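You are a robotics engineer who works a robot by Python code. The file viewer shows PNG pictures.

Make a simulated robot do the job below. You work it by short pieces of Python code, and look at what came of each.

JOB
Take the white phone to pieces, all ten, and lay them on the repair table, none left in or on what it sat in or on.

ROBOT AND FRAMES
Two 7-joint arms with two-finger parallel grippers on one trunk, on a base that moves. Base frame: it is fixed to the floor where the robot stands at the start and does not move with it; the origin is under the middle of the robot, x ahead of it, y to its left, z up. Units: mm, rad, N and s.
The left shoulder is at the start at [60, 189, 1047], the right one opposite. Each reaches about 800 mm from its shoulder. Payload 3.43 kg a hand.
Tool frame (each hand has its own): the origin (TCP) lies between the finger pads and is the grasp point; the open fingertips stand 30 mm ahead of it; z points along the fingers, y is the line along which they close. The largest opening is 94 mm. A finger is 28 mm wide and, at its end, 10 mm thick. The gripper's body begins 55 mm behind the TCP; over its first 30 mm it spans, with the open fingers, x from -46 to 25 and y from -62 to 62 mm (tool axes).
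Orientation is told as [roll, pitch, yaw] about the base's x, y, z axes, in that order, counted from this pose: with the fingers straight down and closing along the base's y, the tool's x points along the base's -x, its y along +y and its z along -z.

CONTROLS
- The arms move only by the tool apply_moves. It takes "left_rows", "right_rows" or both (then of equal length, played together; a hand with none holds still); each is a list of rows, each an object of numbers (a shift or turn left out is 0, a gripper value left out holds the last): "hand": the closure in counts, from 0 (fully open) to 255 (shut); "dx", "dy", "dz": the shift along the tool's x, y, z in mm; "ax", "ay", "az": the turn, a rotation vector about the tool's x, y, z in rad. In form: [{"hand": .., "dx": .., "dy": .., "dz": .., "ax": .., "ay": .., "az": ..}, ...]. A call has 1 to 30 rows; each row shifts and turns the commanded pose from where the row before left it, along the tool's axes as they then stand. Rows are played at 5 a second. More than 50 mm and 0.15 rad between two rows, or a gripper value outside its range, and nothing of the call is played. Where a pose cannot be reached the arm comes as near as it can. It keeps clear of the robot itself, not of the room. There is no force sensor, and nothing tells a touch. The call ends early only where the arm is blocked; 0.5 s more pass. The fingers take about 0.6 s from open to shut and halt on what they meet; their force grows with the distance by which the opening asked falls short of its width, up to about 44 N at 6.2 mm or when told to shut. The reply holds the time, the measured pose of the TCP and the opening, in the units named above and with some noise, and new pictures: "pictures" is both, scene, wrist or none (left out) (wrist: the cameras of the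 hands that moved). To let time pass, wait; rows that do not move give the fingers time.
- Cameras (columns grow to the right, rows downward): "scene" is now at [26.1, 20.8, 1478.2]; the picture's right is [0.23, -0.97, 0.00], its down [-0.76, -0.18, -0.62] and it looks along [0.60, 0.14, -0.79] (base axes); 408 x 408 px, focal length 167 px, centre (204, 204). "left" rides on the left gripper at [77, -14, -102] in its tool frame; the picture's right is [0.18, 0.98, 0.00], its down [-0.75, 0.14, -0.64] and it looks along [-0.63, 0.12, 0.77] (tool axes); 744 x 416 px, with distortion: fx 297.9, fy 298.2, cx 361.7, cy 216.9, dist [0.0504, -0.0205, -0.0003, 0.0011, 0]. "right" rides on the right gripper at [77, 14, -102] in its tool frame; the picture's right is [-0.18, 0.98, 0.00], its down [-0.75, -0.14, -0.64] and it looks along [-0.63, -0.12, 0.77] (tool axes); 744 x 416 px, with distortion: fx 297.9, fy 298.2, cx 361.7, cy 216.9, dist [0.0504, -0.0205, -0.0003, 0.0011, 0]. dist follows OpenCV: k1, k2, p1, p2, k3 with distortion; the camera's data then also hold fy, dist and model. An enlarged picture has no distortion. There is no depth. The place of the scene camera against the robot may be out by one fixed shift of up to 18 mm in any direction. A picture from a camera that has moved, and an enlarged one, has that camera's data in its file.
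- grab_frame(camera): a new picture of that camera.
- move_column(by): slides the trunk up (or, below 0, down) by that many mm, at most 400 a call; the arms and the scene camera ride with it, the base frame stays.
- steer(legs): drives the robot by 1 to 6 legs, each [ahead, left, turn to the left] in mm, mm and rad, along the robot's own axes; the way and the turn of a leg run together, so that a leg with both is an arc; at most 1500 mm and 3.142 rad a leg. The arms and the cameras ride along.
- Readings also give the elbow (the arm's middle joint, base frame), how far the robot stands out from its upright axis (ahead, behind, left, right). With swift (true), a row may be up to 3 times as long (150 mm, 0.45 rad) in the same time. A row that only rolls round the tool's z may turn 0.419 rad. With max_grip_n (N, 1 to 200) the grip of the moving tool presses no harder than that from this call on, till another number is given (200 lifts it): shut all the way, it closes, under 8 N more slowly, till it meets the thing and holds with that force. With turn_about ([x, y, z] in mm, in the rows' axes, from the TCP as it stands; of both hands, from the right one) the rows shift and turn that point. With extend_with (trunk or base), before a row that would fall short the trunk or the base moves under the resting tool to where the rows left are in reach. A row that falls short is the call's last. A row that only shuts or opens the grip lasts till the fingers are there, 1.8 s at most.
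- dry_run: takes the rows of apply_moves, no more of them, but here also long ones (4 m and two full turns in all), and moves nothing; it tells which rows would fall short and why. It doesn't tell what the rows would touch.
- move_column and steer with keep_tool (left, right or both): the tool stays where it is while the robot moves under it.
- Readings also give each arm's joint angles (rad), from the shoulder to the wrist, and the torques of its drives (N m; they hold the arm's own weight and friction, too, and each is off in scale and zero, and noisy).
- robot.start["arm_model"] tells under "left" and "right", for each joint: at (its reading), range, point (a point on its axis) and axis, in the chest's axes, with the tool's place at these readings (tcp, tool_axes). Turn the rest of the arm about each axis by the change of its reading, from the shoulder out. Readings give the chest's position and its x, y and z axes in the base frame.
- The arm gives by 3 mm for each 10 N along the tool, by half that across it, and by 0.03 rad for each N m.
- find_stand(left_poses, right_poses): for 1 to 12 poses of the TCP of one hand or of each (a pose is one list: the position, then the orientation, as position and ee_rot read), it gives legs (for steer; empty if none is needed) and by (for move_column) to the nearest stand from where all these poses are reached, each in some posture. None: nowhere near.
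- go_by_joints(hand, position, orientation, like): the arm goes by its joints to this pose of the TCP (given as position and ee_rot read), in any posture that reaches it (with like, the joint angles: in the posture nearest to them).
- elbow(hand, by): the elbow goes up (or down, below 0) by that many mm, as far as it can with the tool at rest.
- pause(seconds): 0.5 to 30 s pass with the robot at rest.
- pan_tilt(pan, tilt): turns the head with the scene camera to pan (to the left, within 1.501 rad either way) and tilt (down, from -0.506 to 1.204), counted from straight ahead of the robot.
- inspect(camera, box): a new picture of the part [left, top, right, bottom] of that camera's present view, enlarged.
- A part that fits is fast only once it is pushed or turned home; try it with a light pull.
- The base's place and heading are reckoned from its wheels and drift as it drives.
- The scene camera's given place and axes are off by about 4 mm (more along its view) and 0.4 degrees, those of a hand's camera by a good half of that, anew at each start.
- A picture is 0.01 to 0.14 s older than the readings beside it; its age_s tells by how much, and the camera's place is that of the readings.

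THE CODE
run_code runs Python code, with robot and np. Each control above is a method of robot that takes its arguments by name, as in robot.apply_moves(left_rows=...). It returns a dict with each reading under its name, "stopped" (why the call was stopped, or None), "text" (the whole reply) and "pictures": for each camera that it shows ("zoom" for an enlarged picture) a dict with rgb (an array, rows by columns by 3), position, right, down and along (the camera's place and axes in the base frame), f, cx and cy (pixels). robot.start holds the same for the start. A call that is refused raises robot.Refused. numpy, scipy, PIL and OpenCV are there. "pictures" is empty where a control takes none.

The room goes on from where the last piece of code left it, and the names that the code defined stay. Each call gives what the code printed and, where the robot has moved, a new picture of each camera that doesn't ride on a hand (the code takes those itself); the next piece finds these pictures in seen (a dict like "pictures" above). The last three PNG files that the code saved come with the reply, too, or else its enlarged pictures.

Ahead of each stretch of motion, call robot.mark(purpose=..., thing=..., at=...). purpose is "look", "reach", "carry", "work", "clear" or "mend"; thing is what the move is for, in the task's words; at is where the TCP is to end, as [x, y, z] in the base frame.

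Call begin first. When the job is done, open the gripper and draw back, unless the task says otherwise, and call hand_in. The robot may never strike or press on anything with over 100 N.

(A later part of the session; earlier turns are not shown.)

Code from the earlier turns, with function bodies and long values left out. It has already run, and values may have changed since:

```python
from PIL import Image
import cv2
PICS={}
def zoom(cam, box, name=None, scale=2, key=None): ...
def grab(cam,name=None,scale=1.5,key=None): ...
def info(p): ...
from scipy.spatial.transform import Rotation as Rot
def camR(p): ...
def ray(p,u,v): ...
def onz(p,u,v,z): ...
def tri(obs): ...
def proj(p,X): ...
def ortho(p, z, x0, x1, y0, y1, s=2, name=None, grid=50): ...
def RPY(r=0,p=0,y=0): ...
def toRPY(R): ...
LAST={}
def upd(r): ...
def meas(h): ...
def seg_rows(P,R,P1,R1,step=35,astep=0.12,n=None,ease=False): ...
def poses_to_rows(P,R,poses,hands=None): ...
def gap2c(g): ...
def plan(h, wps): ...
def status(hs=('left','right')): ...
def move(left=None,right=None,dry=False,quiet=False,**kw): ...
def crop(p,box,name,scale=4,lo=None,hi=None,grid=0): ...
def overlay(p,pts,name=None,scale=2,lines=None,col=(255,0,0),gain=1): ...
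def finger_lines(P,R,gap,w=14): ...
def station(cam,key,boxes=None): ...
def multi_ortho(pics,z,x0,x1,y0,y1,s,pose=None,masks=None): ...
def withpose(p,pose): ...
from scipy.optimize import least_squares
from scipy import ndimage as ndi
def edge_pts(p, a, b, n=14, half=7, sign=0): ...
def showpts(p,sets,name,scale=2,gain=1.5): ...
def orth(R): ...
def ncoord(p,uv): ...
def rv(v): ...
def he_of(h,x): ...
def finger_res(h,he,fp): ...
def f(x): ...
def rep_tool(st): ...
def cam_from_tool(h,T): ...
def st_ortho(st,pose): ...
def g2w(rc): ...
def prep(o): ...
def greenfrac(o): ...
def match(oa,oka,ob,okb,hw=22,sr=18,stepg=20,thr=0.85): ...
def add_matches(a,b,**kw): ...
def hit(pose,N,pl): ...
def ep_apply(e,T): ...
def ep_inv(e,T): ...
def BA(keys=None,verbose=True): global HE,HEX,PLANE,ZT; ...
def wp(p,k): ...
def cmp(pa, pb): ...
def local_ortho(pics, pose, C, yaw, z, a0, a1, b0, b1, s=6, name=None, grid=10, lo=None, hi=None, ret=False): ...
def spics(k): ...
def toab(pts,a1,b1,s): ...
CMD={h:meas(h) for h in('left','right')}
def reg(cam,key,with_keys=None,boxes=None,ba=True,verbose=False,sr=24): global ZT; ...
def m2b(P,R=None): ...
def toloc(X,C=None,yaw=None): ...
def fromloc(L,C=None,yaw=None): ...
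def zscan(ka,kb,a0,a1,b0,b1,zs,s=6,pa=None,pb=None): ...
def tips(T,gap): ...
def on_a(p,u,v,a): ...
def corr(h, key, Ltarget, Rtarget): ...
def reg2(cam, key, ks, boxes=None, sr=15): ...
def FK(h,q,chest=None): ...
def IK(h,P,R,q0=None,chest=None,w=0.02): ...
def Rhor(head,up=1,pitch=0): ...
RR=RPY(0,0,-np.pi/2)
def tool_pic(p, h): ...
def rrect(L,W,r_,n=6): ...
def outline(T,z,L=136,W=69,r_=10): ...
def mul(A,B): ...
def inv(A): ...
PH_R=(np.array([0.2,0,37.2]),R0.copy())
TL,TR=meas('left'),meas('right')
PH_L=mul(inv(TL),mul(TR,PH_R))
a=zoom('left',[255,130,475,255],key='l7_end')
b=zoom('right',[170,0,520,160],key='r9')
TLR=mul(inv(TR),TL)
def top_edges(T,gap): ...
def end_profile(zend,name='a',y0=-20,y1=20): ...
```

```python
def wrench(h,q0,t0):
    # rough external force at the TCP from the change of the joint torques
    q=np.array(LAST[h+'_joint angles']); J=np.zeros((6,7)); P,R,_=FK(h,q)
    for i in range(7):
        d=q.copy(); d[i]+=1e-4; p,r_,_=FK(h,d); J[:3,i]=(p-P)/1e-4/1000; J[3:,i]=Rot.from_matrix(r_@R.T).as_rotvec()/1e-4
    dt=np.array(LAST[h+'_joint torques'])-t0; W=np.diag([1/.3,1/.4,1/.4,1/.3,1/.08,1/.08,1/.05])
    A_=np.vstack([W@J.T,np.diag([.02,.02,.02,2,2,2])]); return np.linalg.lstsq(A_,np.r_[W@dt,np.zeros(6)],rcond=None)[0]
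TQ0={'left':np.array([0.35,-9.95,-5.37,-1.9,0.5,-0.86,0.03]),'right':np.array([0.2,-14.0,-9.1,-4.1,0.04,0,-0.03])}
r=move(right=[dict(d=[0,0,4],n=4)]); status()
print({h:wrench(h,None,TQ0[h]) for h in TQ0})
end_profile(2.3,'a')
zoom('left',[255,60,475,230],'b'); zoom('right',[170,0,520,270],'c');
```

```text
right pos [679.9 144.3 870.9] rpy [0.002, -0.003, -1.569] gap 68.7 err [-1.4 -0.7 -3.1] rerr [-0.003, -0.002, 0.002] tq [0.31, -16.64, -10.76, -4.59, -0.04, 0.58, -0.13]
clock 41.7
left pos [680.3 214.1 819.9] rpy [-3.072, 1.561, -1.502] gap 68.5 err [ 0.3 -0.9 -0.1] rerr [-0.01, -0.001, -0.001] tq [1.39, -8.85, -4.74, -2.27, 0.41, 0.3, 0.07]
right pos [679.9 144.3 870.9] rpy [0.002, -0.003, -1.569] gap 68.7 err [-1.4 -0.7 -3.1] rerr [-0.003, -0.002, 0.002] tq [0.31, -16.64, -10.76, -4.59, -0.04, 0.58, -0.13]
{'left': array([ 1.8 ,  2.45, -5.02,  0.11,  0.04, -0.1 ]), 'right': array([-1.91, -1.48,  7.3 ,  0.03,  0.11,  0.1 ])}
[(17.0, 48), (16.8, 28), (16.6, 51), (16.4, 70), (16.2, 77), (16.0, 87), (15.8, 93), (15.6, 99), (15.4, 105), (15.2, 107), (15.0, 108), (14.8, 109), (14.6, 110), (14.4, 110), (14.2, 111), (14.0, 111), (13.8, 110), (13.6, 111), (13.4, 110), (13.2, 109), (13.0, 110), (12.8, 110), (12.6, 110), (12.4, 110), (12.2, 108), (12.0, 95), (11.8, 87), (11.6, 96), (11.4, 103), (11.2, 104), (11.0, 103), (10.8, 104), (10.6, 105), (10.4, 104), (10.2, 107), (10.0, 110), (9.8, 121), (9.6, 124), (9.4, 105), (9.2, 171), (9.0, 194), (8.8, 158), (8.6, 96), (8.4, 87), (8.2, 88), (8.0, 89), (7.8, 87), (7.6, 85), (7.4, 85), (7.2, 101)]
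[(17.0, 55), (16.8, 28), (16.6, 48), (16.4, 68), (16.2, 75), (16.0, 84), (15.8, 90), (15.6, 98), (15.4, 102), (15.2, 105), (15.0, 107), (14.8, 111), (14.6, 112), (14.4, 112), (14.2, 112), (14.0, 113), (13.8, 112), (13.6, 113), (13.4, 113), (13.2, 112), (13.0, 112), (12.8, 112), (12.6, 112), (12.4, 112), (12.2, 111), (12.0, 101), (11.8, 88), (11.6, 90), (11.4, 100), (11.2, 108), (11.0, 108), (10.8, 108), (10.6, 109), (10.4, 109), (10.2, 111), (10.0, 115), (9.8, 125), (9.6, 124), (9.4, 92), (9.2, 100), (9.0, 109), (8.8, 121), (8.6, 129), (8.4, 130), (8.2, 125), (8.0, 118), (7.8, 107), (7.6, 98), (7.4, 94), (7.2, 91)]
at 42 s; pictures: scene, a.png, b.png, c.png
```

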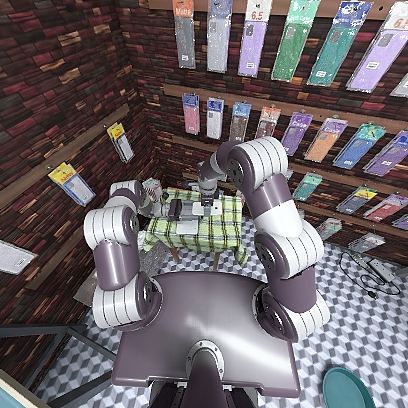

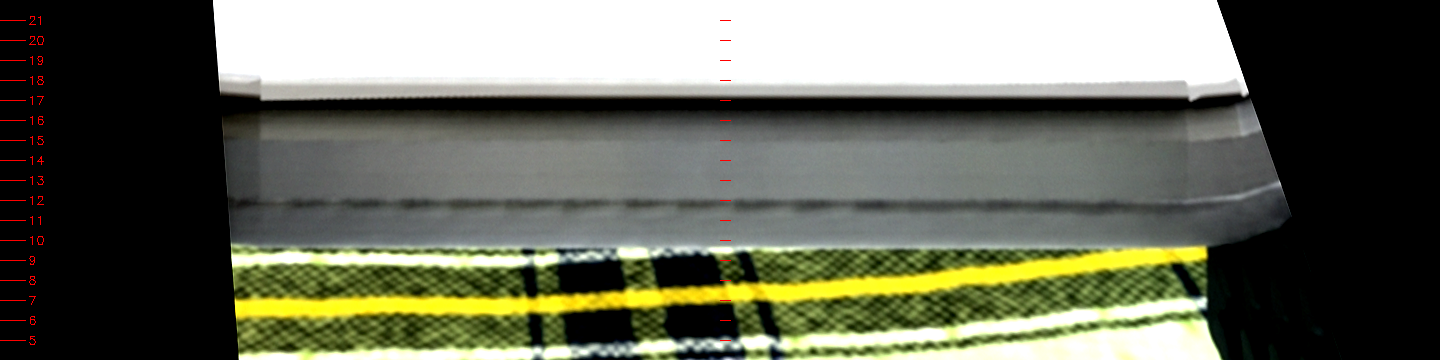

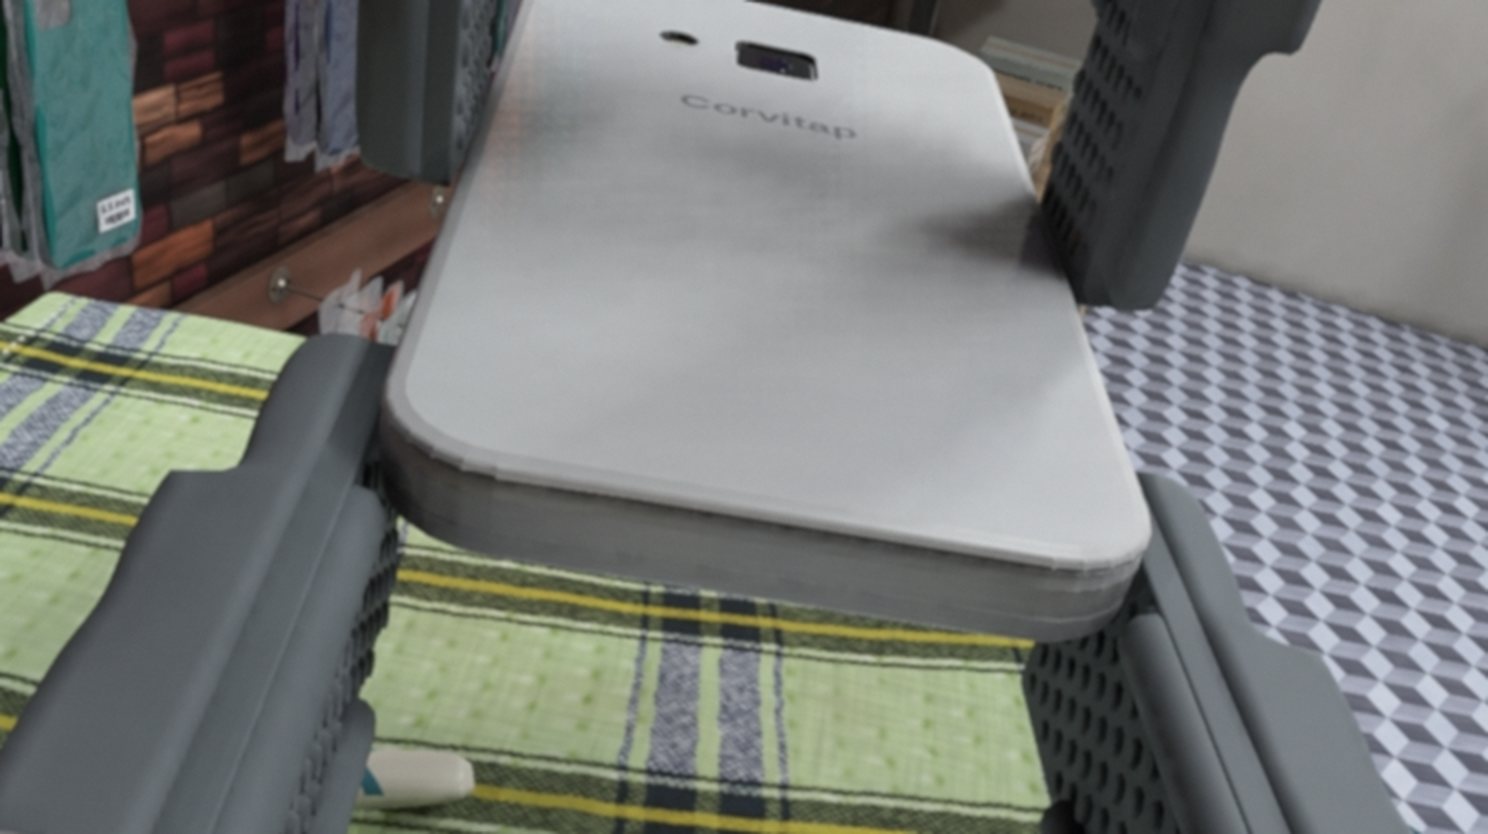

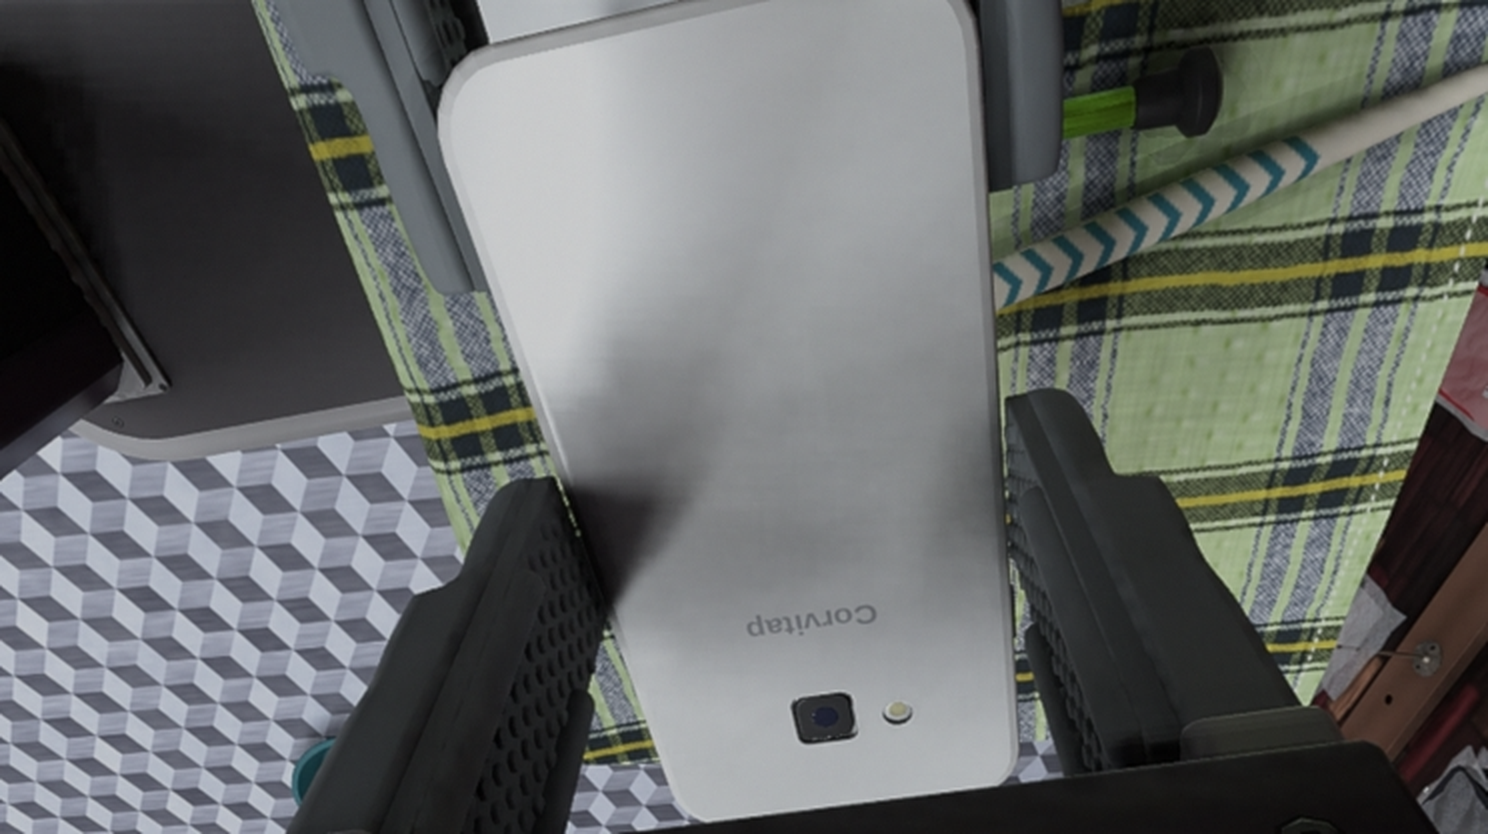

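```python
for dy in(15,30,48):
    r=move(right=[dict(d=[0,0,-6],n=1,gap=76),dict(d=[0,dy,-3],n=2)],dry=True)
r=move(left=[dict(d=[0,-45,-7],n=2,gap=76)],dry=True)
```

```text
every row is in reach
every row is in reach
every row is in reach
every row is in reach
at 42 s; pictures: scene
```

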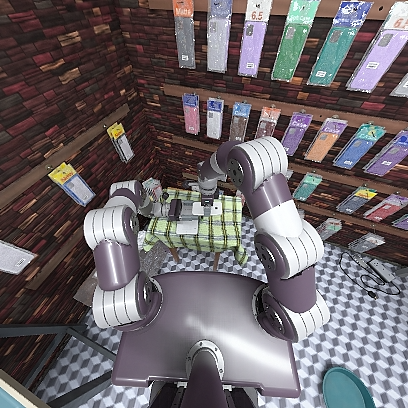

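```python
robot.mark(purpose="mend", thing="white phone's back cover", at=[681,191,866])
r=move(right=[dict(d=[0,0,-10],n=4)])
r=move(left=[dict(n=1,gap=0)],max_grip_n=44); status()
print({h:wrench(h,None,TQ0[h]) for h in TQ0})
end_profile(2.3,'a')
def phone_tilt():
    p=tool_pic(zoom('left',[310,50,434,120]),'left'); PICS['tmp']=p
    return p
p=phone_tilt()
def PHL(x_end,tilt,zend=2.3,y=0,yaw=0,roll=0):
    # phone frame in the left tool frame
    Rb=np.array([[0,0,1.],[0,-1,0],[1,0,0]]); R=Rb@Rot.from_euler('xyz',[roll,-tilt,yaw]).as_matrix()
    return np.array([x_end,y,zend])+R@np.array([68,0,0]),R
def circ(T,c,r_,z): 
    t=np.linspace(0,2*np.pi,24); return np.c_[c[0]+r_*np.cos(t),c[1]+r_*np.sin(t),np.full(24,z)]@T[1].T+T[0]
Tp=PHL(9.4,0)
overlay(p,None,'b',2,[outline(Tp,9.3,132,65,8),circ(Tp,(44.2,12.6),2.7,9.3),circ(PHL(9.4,0.02),(44.2,12.6),2.7,9.3)]);
zoom('right',[170,0,520,270],'c');
```

```text
right pos [682.1 145.2 866.3] rpy [0.001, 0.004, -1.566] gap 68.7 err [0.8 0.2 2.3] rerr [0.004, -0.001, 0.005] tq [0.15, -11.16, -7.44, -3.57, -0.29, -0.32, 0.09]
clock 42.8
left pos [680.5 214.3 820.1] rpy [0.187, 1.557, 1.76] gap 68.6 err [ 0.5 -0.7  0.1] rerr [0.014, 0.003, 0.002] tq [-0.5, -11.38, -6.32, -2.09, 0.81, -2.34, 0.11]
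clock 44.2
left pos [680.5 214.3 820.1] rpy [0.187, 1.557, 1.76] gap 68.6 err [ 0.5 -0.7  0.1] rerr [0.014, 0.003, 0.002] tq [-0.5, -11.38, -6.32, -2.09, 0.81, -2.34, 0.11]
right pos [681.8 144.9 866.7] rpy [-0.001, 0.001, -1.565] gap 68.7 err [ 0.5 -0.1  2.7] rerr [0.001, 0.001, 0.006] tq [0.14, -10.91, -7.42, -3.72, -0.03, -0.39, 0.11]
{'left': array([-0.04, -1.84,  5.53, -0.36,  0.08, -0.13]), 'right': array([ 2.9 ,  1.85, -7.5 , -0.42,  0.13, -0.13])}
[(17.0, 23), (16.8, 37), (16.6, 56), (16.4, 65), (16.2, 75), (16.0, 81), (15.8, 88), (15.6, 94), (15.4, 97), (15.2, 99), (15.0, 102), (14.8, 104), (14.6, 104), (14.4, 104), (14.2, 104), (14.0, 104), (13.8, 104), (13.6, 104), (13.4, 103), (13.2, 103), (13.0, 103), (12.8, 103), (12.6, 103), (12.4, 102), (12.2, 99), (12.0, 88), (11.8, 87), (11.6, 92), (11.4, 95), (11.2, 95), (11.0, 95), (10.8, 96), (10.6, 96), (10.4, 97), (10.2, 101), (10.0, 106), (9.8, 128), (9.6, 126), (9.4, 90), (9.2, 83), (9.0, 81), (8.8, 80), (8.6, 82), (8.4, 86), (8.2, 86), (8.0, 86), (7.8, 119), (7.6, 169), (7.4, 178), (7.2, 149)]
[(17.0, 30), (16.8, 35), (16.6, 55), (16.4, 66), (16.2, 74), (16.0, 81), (15.8, 88), (15.6, 93), (15.4, 97), (15.2, 99), (15.0, 100), (14.8, 101), (14.6, 102), (14.4, 102), (14.2, 102), (14.0, 102), (13.8, 102), (13.6, 103), (13.4, 102), (13.2, 102), (13.0, 102), (12.8, 102), (12.6, 103), (12.4, 102), (12.2, 100), (12.0, 94), (11.8, 84), (11.6, 87), (11.4, 92), (11.2, 97), (11.0, 100), (10.8, 101), (10.6, 101), (10.4, 101), (10.2, 104), (10.0, 111), (9.8, 124), (9.6, 99), (9.4, 108), (9.2, 123), (9.0, 135), (8.8, 138), (8.6, 143), (8.4, 144), (8.2, 134), (8.0, 133), (7.8, 144), (7.6, 162), (7.4, 172), (7.2, 173)]
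at 44 s; pictures: scene, a.png, b.png, c.png
```

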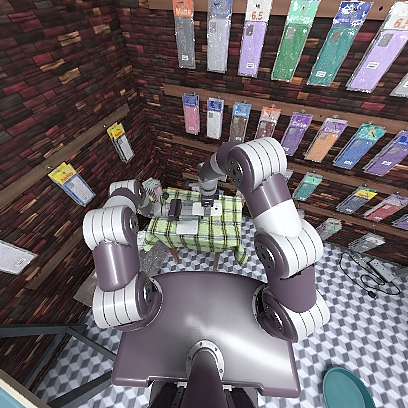

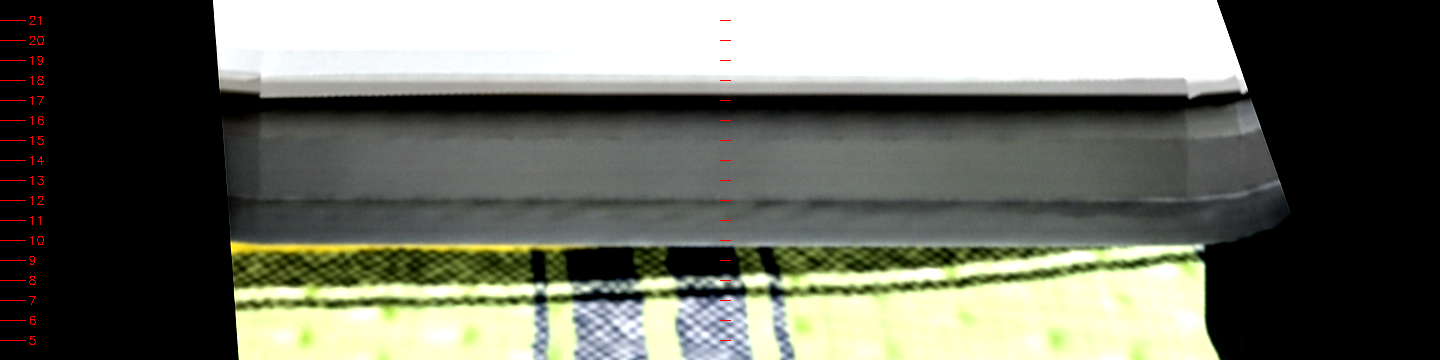

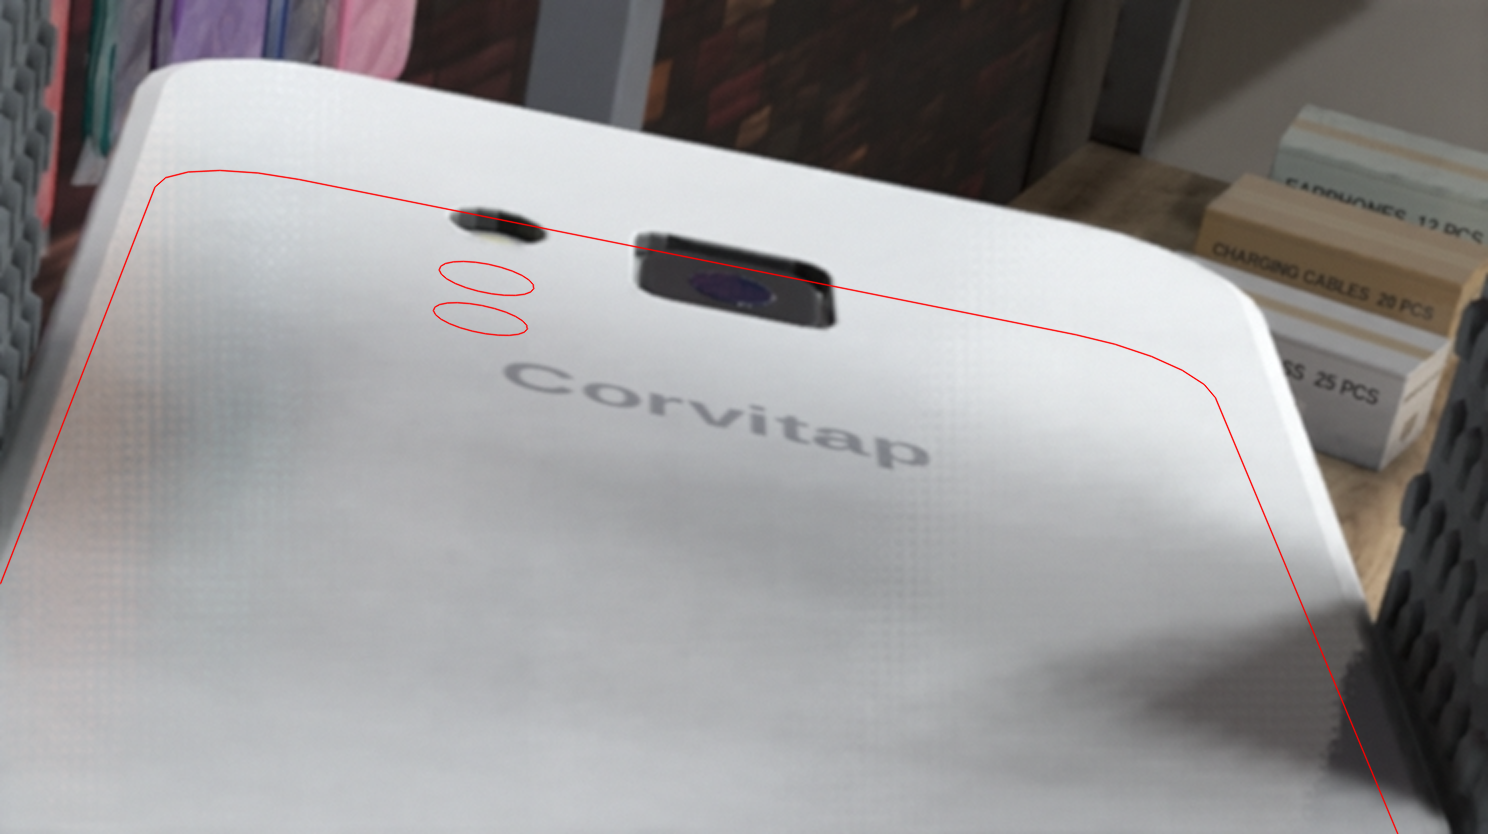

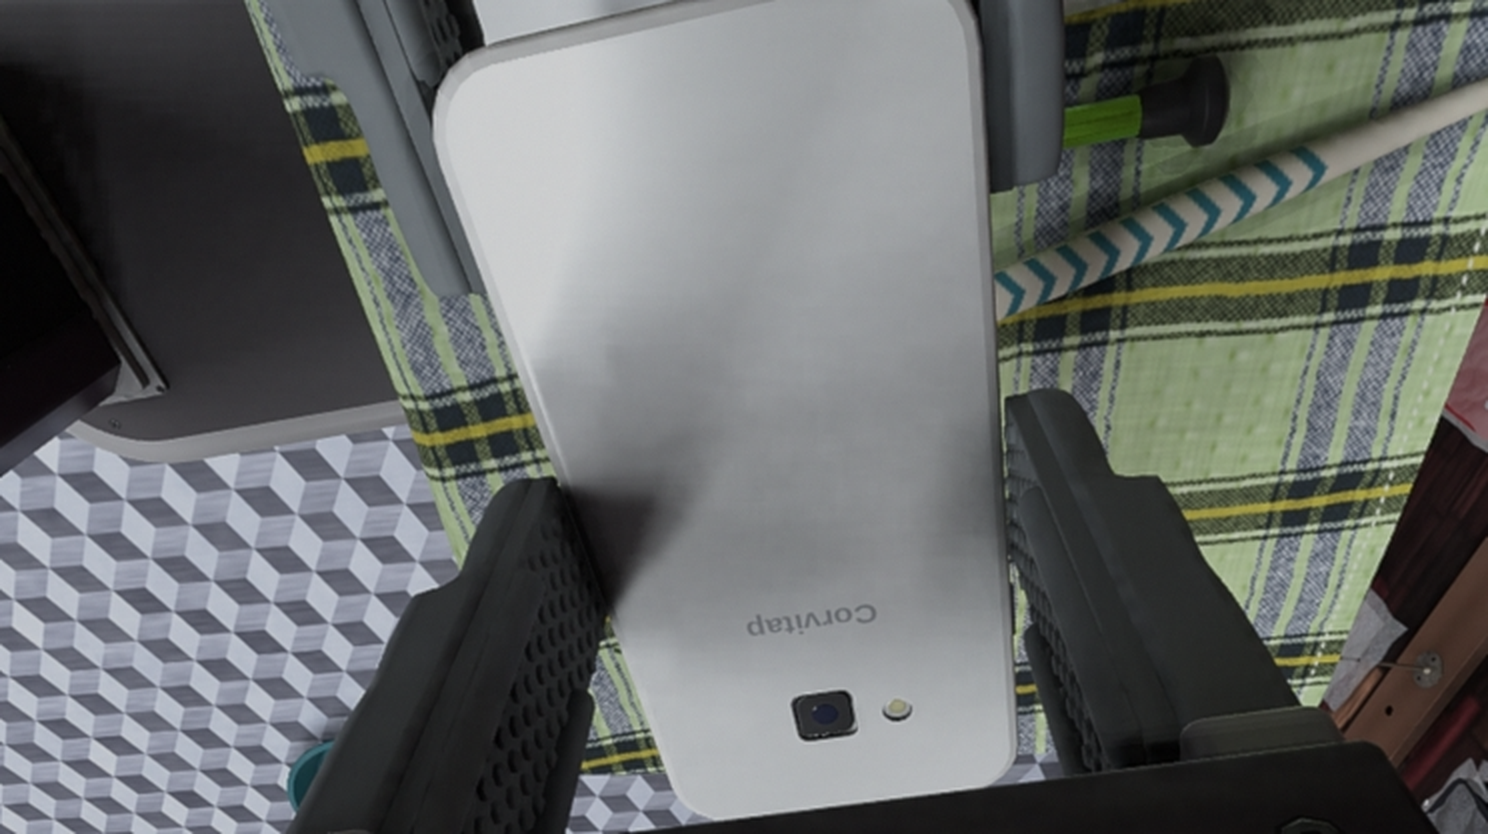

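```python
robot.mark(purpose="mend", thing="white phone's body", at=[680.5,215,821])
r=move(right=[dict(d=[0,0,2.5],n=1),dict(n=1)],left=[dict(n=1),dict(n=1,gap=74)])
def rays_plane(p,uv,n,d):
    out=[]
    for u,v in uv:
        o,dd=ray(p,u,v); out.append(o+dd*(d-n@o)/(n@dd))
    return np.array(out)
def flash_px(p,T):
    # darkest blob near the predicted flash hole
    c=proj(p,T[0]+T[1]@np.array([44.2,12.6,9.3])); g=p['rgb'].astype(float).mean(2)
    l,t=int(c[0]-50),max(0,int(c[1]-60)); w=g[t:t+120,l:l+100]; m=(w<0.72*np.median(w)).astype(np.uint8)
    n,lab,stats,cen=cv2.connectedComponentsWithStats(m); best=None
    for i in range(1,n):
        x,y,ww,hh,ar=stats[i]
        if 30<ww<62 and 8<hh<30: best=np.array([l+x+ww/2,t+y+hh/2])
    return best
def end_levels(zend):
    a=tool_pic(zoom('left',[310,140,434,210]),'left')
    xs=np.arange(24,4,-0.05); out=[]
    for ya,yb in[(-18,-10),(10,18)]:
        X,Y=np.meshgrid(xs,np.arange(ya,yb,0.1),indexing='ij'); uv=proj(a,np.stack([X,Y,np.full_like(X,zend)],-1)).astype(np.float32)
        pr=cv2.remap(a['rgb'],uv[...,0]-.5,uv[...,1]-.5,cv2.INTER_LINEAR).astype(float).mean((1,2))
        i=np.argmin(np.gradient(pr)[20:260])+20; out.append(xs[i])
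    return np.array(out)   # height of the chamfer's lower edge (phone z = 7.8)
def phone_in_left(zend=2.3):
    e=end_levels(zend); x_end=e.mean()-7.8; p=phone_tilt(); c=flash_px(p,PHL(x_end,0.03,zend))
    so=least_squares(lambda x:proj(p,(lambda T:T[0]+T[1]@np.array([44.2,12.6,9.3]))(PHL(x_end,x[0],zend,0,x[1])))-c,[0,0])
    print('chamfer edge',e,'x_end',round(x_end,2),'tilt,yaw',so.x.round(4).tolist()); return x_end,so.x[0],so.x[1]
xe,tl,yw=phone_in_left()
b=zoom('right',[170,0,520,160]); TL,TR=meas('left'),meas('right')
overlay(tool_pic(b,'right'),None,'b',2,[outline(PH_R,8.3)]+top_edges(mul(inv(TR),TL),LAST['left_finger_gap']),gain=1.3);
zoom('left',[255,60,475,230],'a');
```

```text
left pos [680.9 214.5 820.2] rpy [2.674, 1.566, -2.036] gap 73.6 err [ 0.9 -0.5  0.2] rerr [-0.004, 0.002, 0.002] tq [0.78, -9.93, -5.35, -2.26, 0.52, -0.84, 0.02]
right pos [682.  145.2 866.5] rpy [0.0, -0.002, -1.569] gap 68.6 err [0.7 0.2 0. ] rerr [-0.002, -0.0, 0.002] tq [-0.09, -13.96, -9.28, -4.23, -0.03, 0.0, 0.0]
clock 45.7
chamfer edge [17.1  17.05] x_end 9.27 tilt,yaw [0.0261, -0.0037]
at 46 s; pictures: scene, b.png, a.png
```

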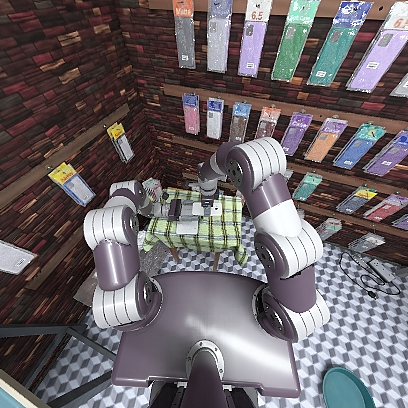

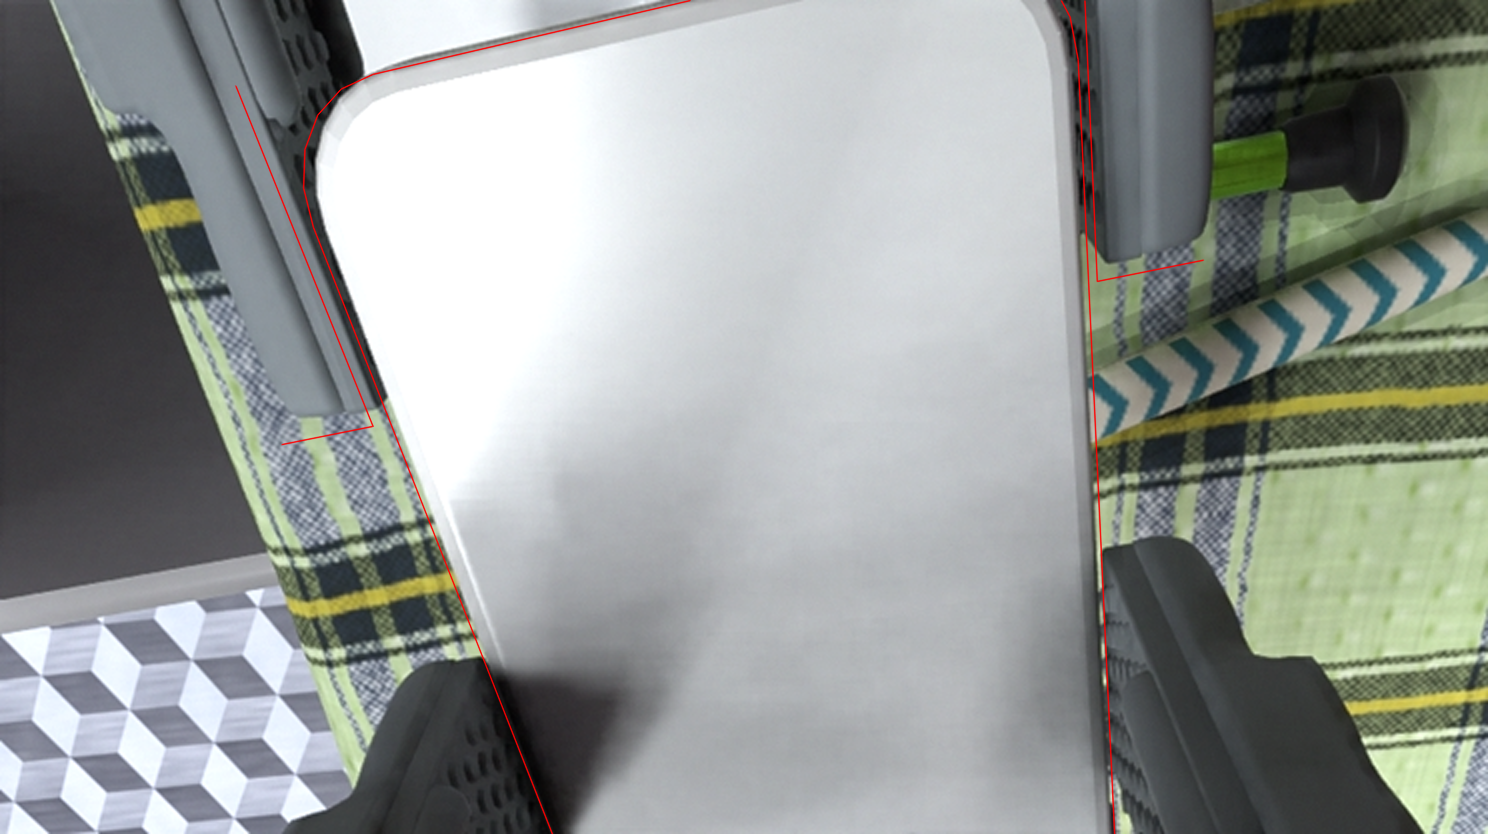

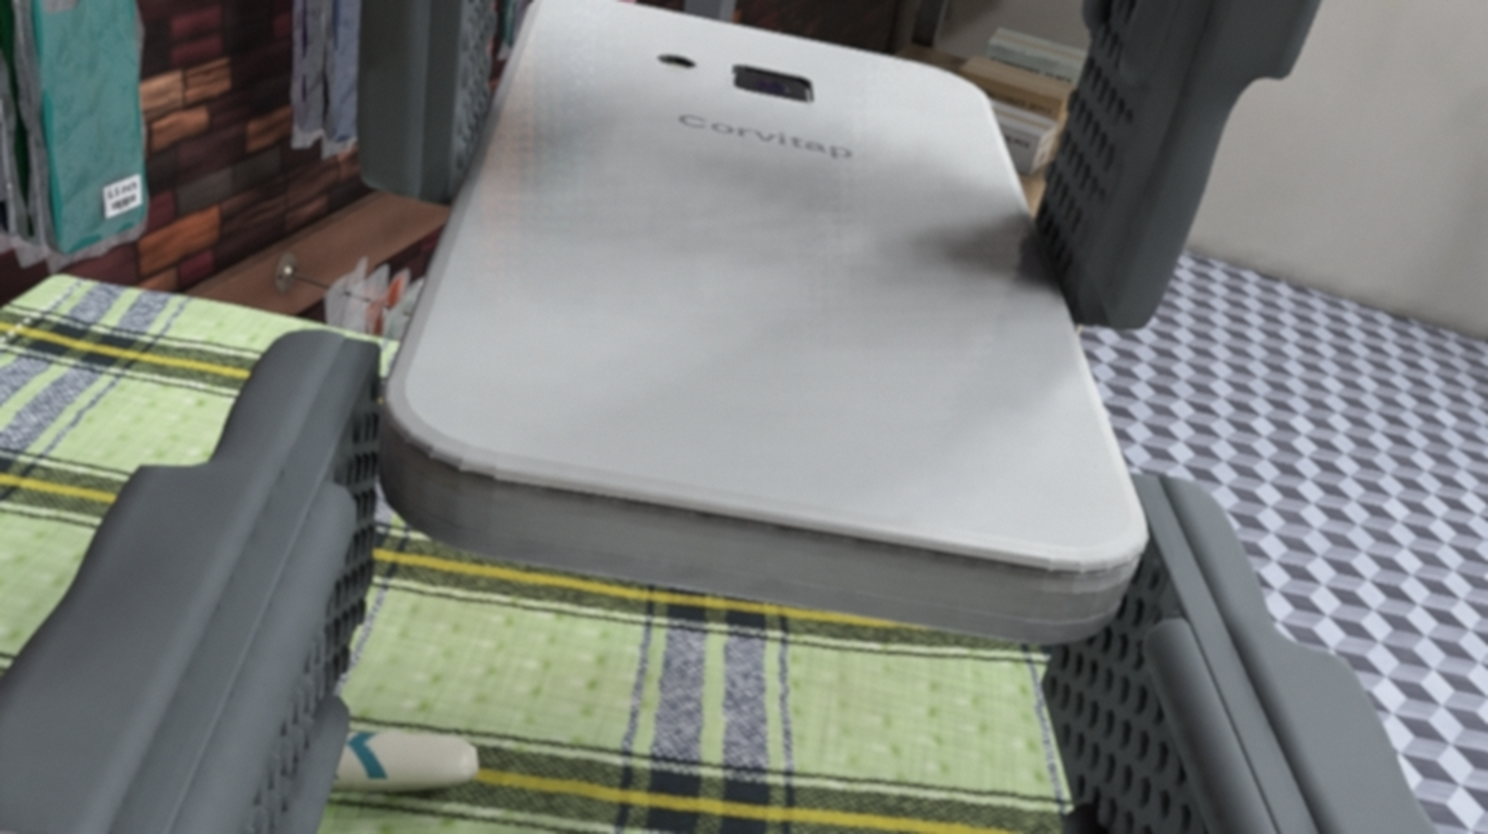

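```python
def rot_about(h,pt,rvec):
    P,R=CMD[h]; Q=rv(np.array(rvec,float)); return np.array(pt)+Q@(P-np.array(pt)),Q@R
P,R=rot_about('right',[681,195,835],[0.026,0,0])
r=move(right=[dict(p=P+[0,0.8,-0.4],R=R,n=2)])
def end_vertices(zend):
    a=tool_pic(zoom('left',[300,135,444,216]),'left'); e=end_levels(zend).mean()
    ys=np.arange(-30,30,0.05); X,Y=np.meshgrid(np.arange(e-0.1,e+0.35,0.05),ys,indexing='ij'); uv=proj(a,np.stack([X,Y,np.full_like(X,zend)],-1)).astype(np.float32)
    pr=cv2.remap(a['rgb'],uv[...,0]-.5,uv[...,1]-.5,cv2.INTER_LINEAR).astype(float).mean((0,2)); g=np.gradient(ndi.gaussian_filter1d(pr,1.5))
    m1=(ys>-25.5)&(ys<-20); y1=ys[m1][np.argmax(g[m1])]
    return y1
xe,tl,yw=phone_in_left(2.3)
end_profile(2.3,'a')
b=zoom('right',[170,0,520,160]); TL,TR=meas('left'),meas('right')
overlay(tool_pic(b,'right'),None,'b',2,[outline(PH_R,8.3)]+top_edges(mul(inv(TR),TL),LAST['left_finger_gap']),gain=1.3);
```

```text
right pos [680.7 144.6 865.5] rpy [-0.004, 0.025, -1.568] gap 68.7 err [-0.6  -0.4   0.71] rerr [-0.001, 0.004, 0.003] tq [-0.08, -14.23, -9.05, -3.94, 0.02, -0.09, 0.01]
clock 46.6
chamfer edge [16.3 16.4] x_end 8.55 tilt,yaw [0.0003, -0.0078]
[(17.0, 157), (16.8, 145), (16.6, 145), (16.4, 129), (16.2, 53), (16.0, 28), (15.8, 45), (15.6, 65), (15.4, 76), (15.2, 87), (15.0, 95), (14.8, 102), (14.6, 108), (14.4, 112), (14.2, 112), (14.0, 113), (13.8, 115), (13.6, 116), (13.4, 115), (13.2, 116), (13.0, 116), (12.8, 116), (12.6, 116), (12.4, 115), (12.2, 115), (12.0, 115), (11.8, 115), (11.6, 115), (11.4, 115), (11.2, 113), (11.0, 107), (10.8, 94), (10.6, 97), (10.4, 101), (10.2, 104), (10.0, 106), (9.8, 107), (9.6, 108), (9.4, 107), (9.2, 109), (9.0, 113), (8.8, 119), (8.6, 137), (8.4, 152), (8.2, 149), (8.0, 144), (7.8, 113), (7.6, 92), (7.4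, 90), (7.2, 89)]
[(17.0, 157), (16.8, 149), (16.6, 149), (16.4, 109), (16.2, 50), (16.0, 29), (15.8, 48), (15.6, 65), (15.4, 75), (15.2, 85), (15.0, 93), (14.8, 101), (14.6, 106), (14.4, 110), (14.2, 112), (14.0, 109), (13.8, 112), (13.6, 113), (13.4, 112), (13.2, 112), (13.0, 112), (12.8, 112), (12.6, 112), (12.4, 112), (12.2, 112), (12.0, 112), (11.8, 111), (11.6, 112), (11.4, 112), (11.2, 110), (11.0, 111), (10.8, 96), (10.6, 95), (10.4, 97), (10.2, 99), (10.0, 105), (9.8, 109), (9.6, 111), (9.4, 110), (9.2, 111), (9.0, 115), (8.8, 123), (8.6, 137), (8.4, 100), (8.2, 93), (8.0, 97), (7.8, 112), (7.6, 128), (7.4, 143), (7.2, 150)]
at 47 s; pictures: scene, a.png, b.png
```

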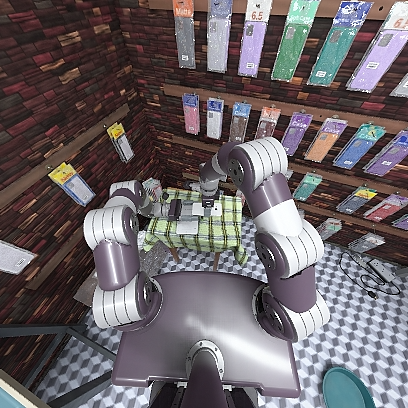

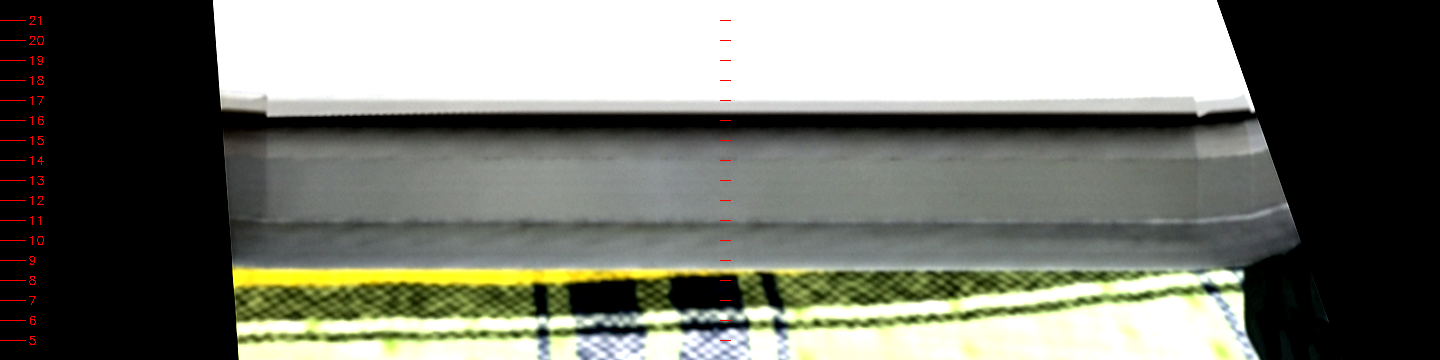

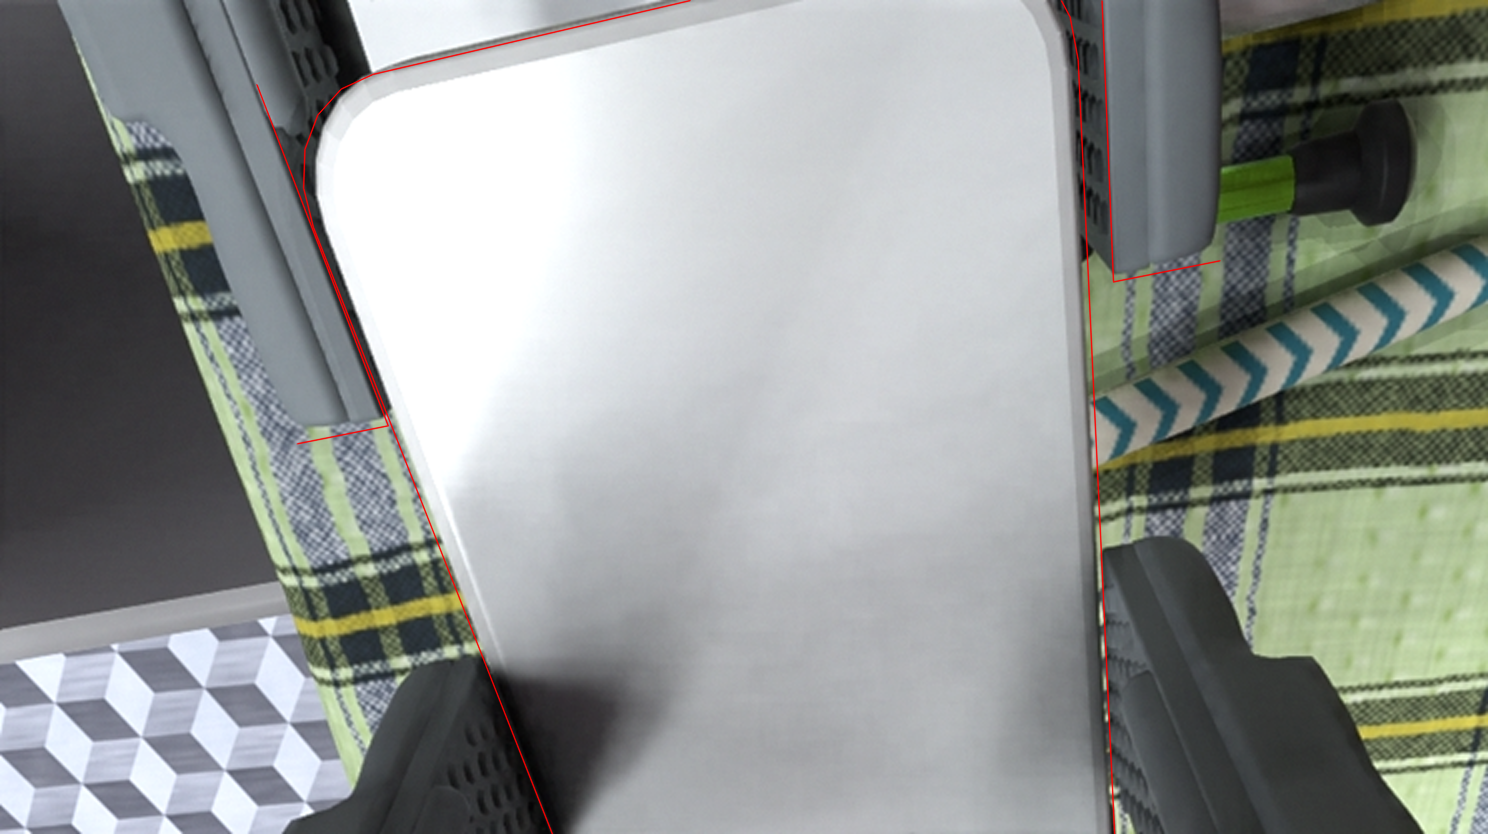

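```python
r=move(right=[dict(d=[0,0,0.6],n=1)])
xe,tl,yw=phone_in_left(2.3)
end_profile(2.3,'a')
```

```text
right pos [681.  144.4 865.7] rpy [-0.004, 0.025, -1.568] gap 68.6 err [-0.3  -0.6   0.31] rerr [-0.001, 0.004, 0.003] tq [0.23, -14.26, -8.92, -3.87, 0.09, -0.08, -0.03]
clock 47.2
chamfer edge [17.4 17.4] x_end 9.6 tilt,yaw [-0.0004, -0.0074]
[(17.0, 29), (16.8, 46), (16.6, 63), (16.4, 74), (16.2, 82), (16.0, 91), (15.8, 97), (15.6, 102), (15.4, 104), (15.2, 103), (15.0, 102), (14.8, 104), (14.6, 104), (14.4, 104), (14.2, 105), (14.0, 105), (13.8, 105), (13.6, 105), (13.4, 104), (13.2, 104), (13.0, 104), (12.8, 104), (12.6, 104), (12.4, 104), (12.2, 102), (12.0, 95), (11.8, 85), (11.6, 89), (11.4, 92), (11.2, 95), (11.0, 96), (10.8, 97), (10.6, 97), (10.4, 96), (10.2, 100), (10.0, 103), (9.8, 111), (9.6, 116), (9.4, 81), (9.2, 79), (9.0, 79), (8.8, 83), (8.6, 116), (8.4, 137), (8.2, 137), (8.0, 132), (7.8, 102), (7.6, 84), (7.4, 82), (7.2, 81)]
[(17.0, 29), (16.8, 46), (16.6, 61), (16.4, 70), (16.2, 79), (16.0, 87), (15.8, 93), (15.6, 99), (15.4, 102), (15.2, 102), (15.0, 101), (14.8, 103), (14.6, 103), (14.4, 102), (14.2, 103), (14.0, 102), (13.8, 102), (13.6, 103), (13.4, 102), (13.2, 102), (13.0, 101), (12.8, 101), (12.6, 102), (12.4, 101), (12.2, 101), (12.0, 101), (11.8, 87), (11.6, 88), (11.4, 90), (11.2, 92), (11.0, 97), (10.8, 100), (10.6, 101), (10.4, 100), (10.2, 102), (10.0, 106), (9.8, 114), (9.6, 130), (9.4, 118), (9.2, 106), (9.0, 94), (8.8, 89), (8.6, 86), (8.4, 84), (8.2, 85), (8.0, 89), (7.8, 103), (7.6, 119), (7.4, 132), (7.2, 138)]
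at 47 s; pictures: scene, a.png
```

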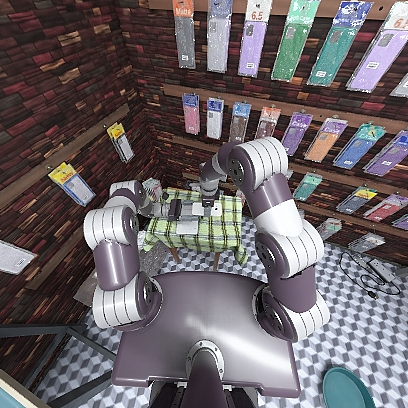

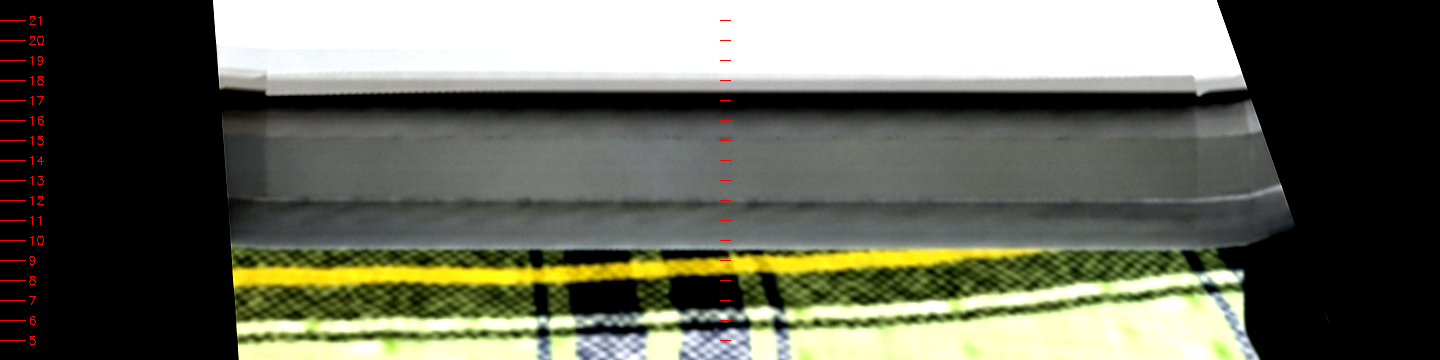

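```python
r=move(left=[dict(n=1,gap=0)],max_grip_n=44)
xe,tl,yw=phone_in_left(2.3)
robot.mark(purpose="reach", thing="white phone's back cover", at=[681,191,866])
r=move(right=[dict(n=1,gap=75)])
xe,tl,yw=phone_in_left(2.3)
if abs(tl)<0.02 and 8.3<xe<10.3:
    r=move(right=[dict(p=CMD['right'][0]+[0,46,1.5],R=RR,n=3)]); status()
xe,tl,yw=phone_in_left(2.3)
zoom('left',[225,90,505,247],'a'); grab('right','b');
```

```text
left pos [680.6 214.2 820.4] rpy [1.858, 1.565, -2.854] gap 68.3 err [ 0.6 -0.8  0.4] rerr [-0.002, 0.006, 0.0] tq [-0.4, -9.9, -5.53, -2.32, 0.75, -0.92, -0.03]
clock 47.8
chamfer edge [17.4 17.4] x_end 9.6 tilt,yaw [0.0021, -0.0045]
right pos [681.1 144.8 865.8] rpy [-0.004, 0.023, -1.568] gap 74.5 err [-0.2  -0.2   0.41] rerr [-0.003, 0.004, 0.003] tq [0.08, -13.1, -8.74, -3.9, 0.07, 0.03, -0.03]
clock 48.4
chamfer edge [17.4 17.4] x_end 9.6 tilt,yaw [0.0021, -0.005]
right pos [681.6 189.2 867.7] rpy [-0.003, -0.007, -1.568] gap 74.5 err [ 0.3  -1.8   0.81] rerr [-0.007, 0.003, 0.003] tq [-0.43, -14.68, -9.24, -4.44, 0.04, -0.05, -0.04]
clock 49.4
left pos [680.6 214.8 819.2] rpy [1.156, 1.57, 2.728] gap 68.3 err [ 0.6 -0.2 -0.8] rerr [0.0, 0.001, 0.001] tq [0.49, -10.3, -5.5, -2.29, 0.67, -1.1, 0.02]
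right pos [681.6 189.2 867.7] rpy [-0.003, -0.007, -1.568] gap 74.5 err [ 0.3  -1.8   0.81] rerr [-0.007, 0.003, 0.003] tq [-0.43, -14.68, -9.24, -4.44, 0.04, -0.05, -0.04]
chamfer edge [17.4 17.4] x_end 9.6 tilt,yaw [0.0021, -0.0045]
at 49 s; pictures: scene, a.png, b.png
```

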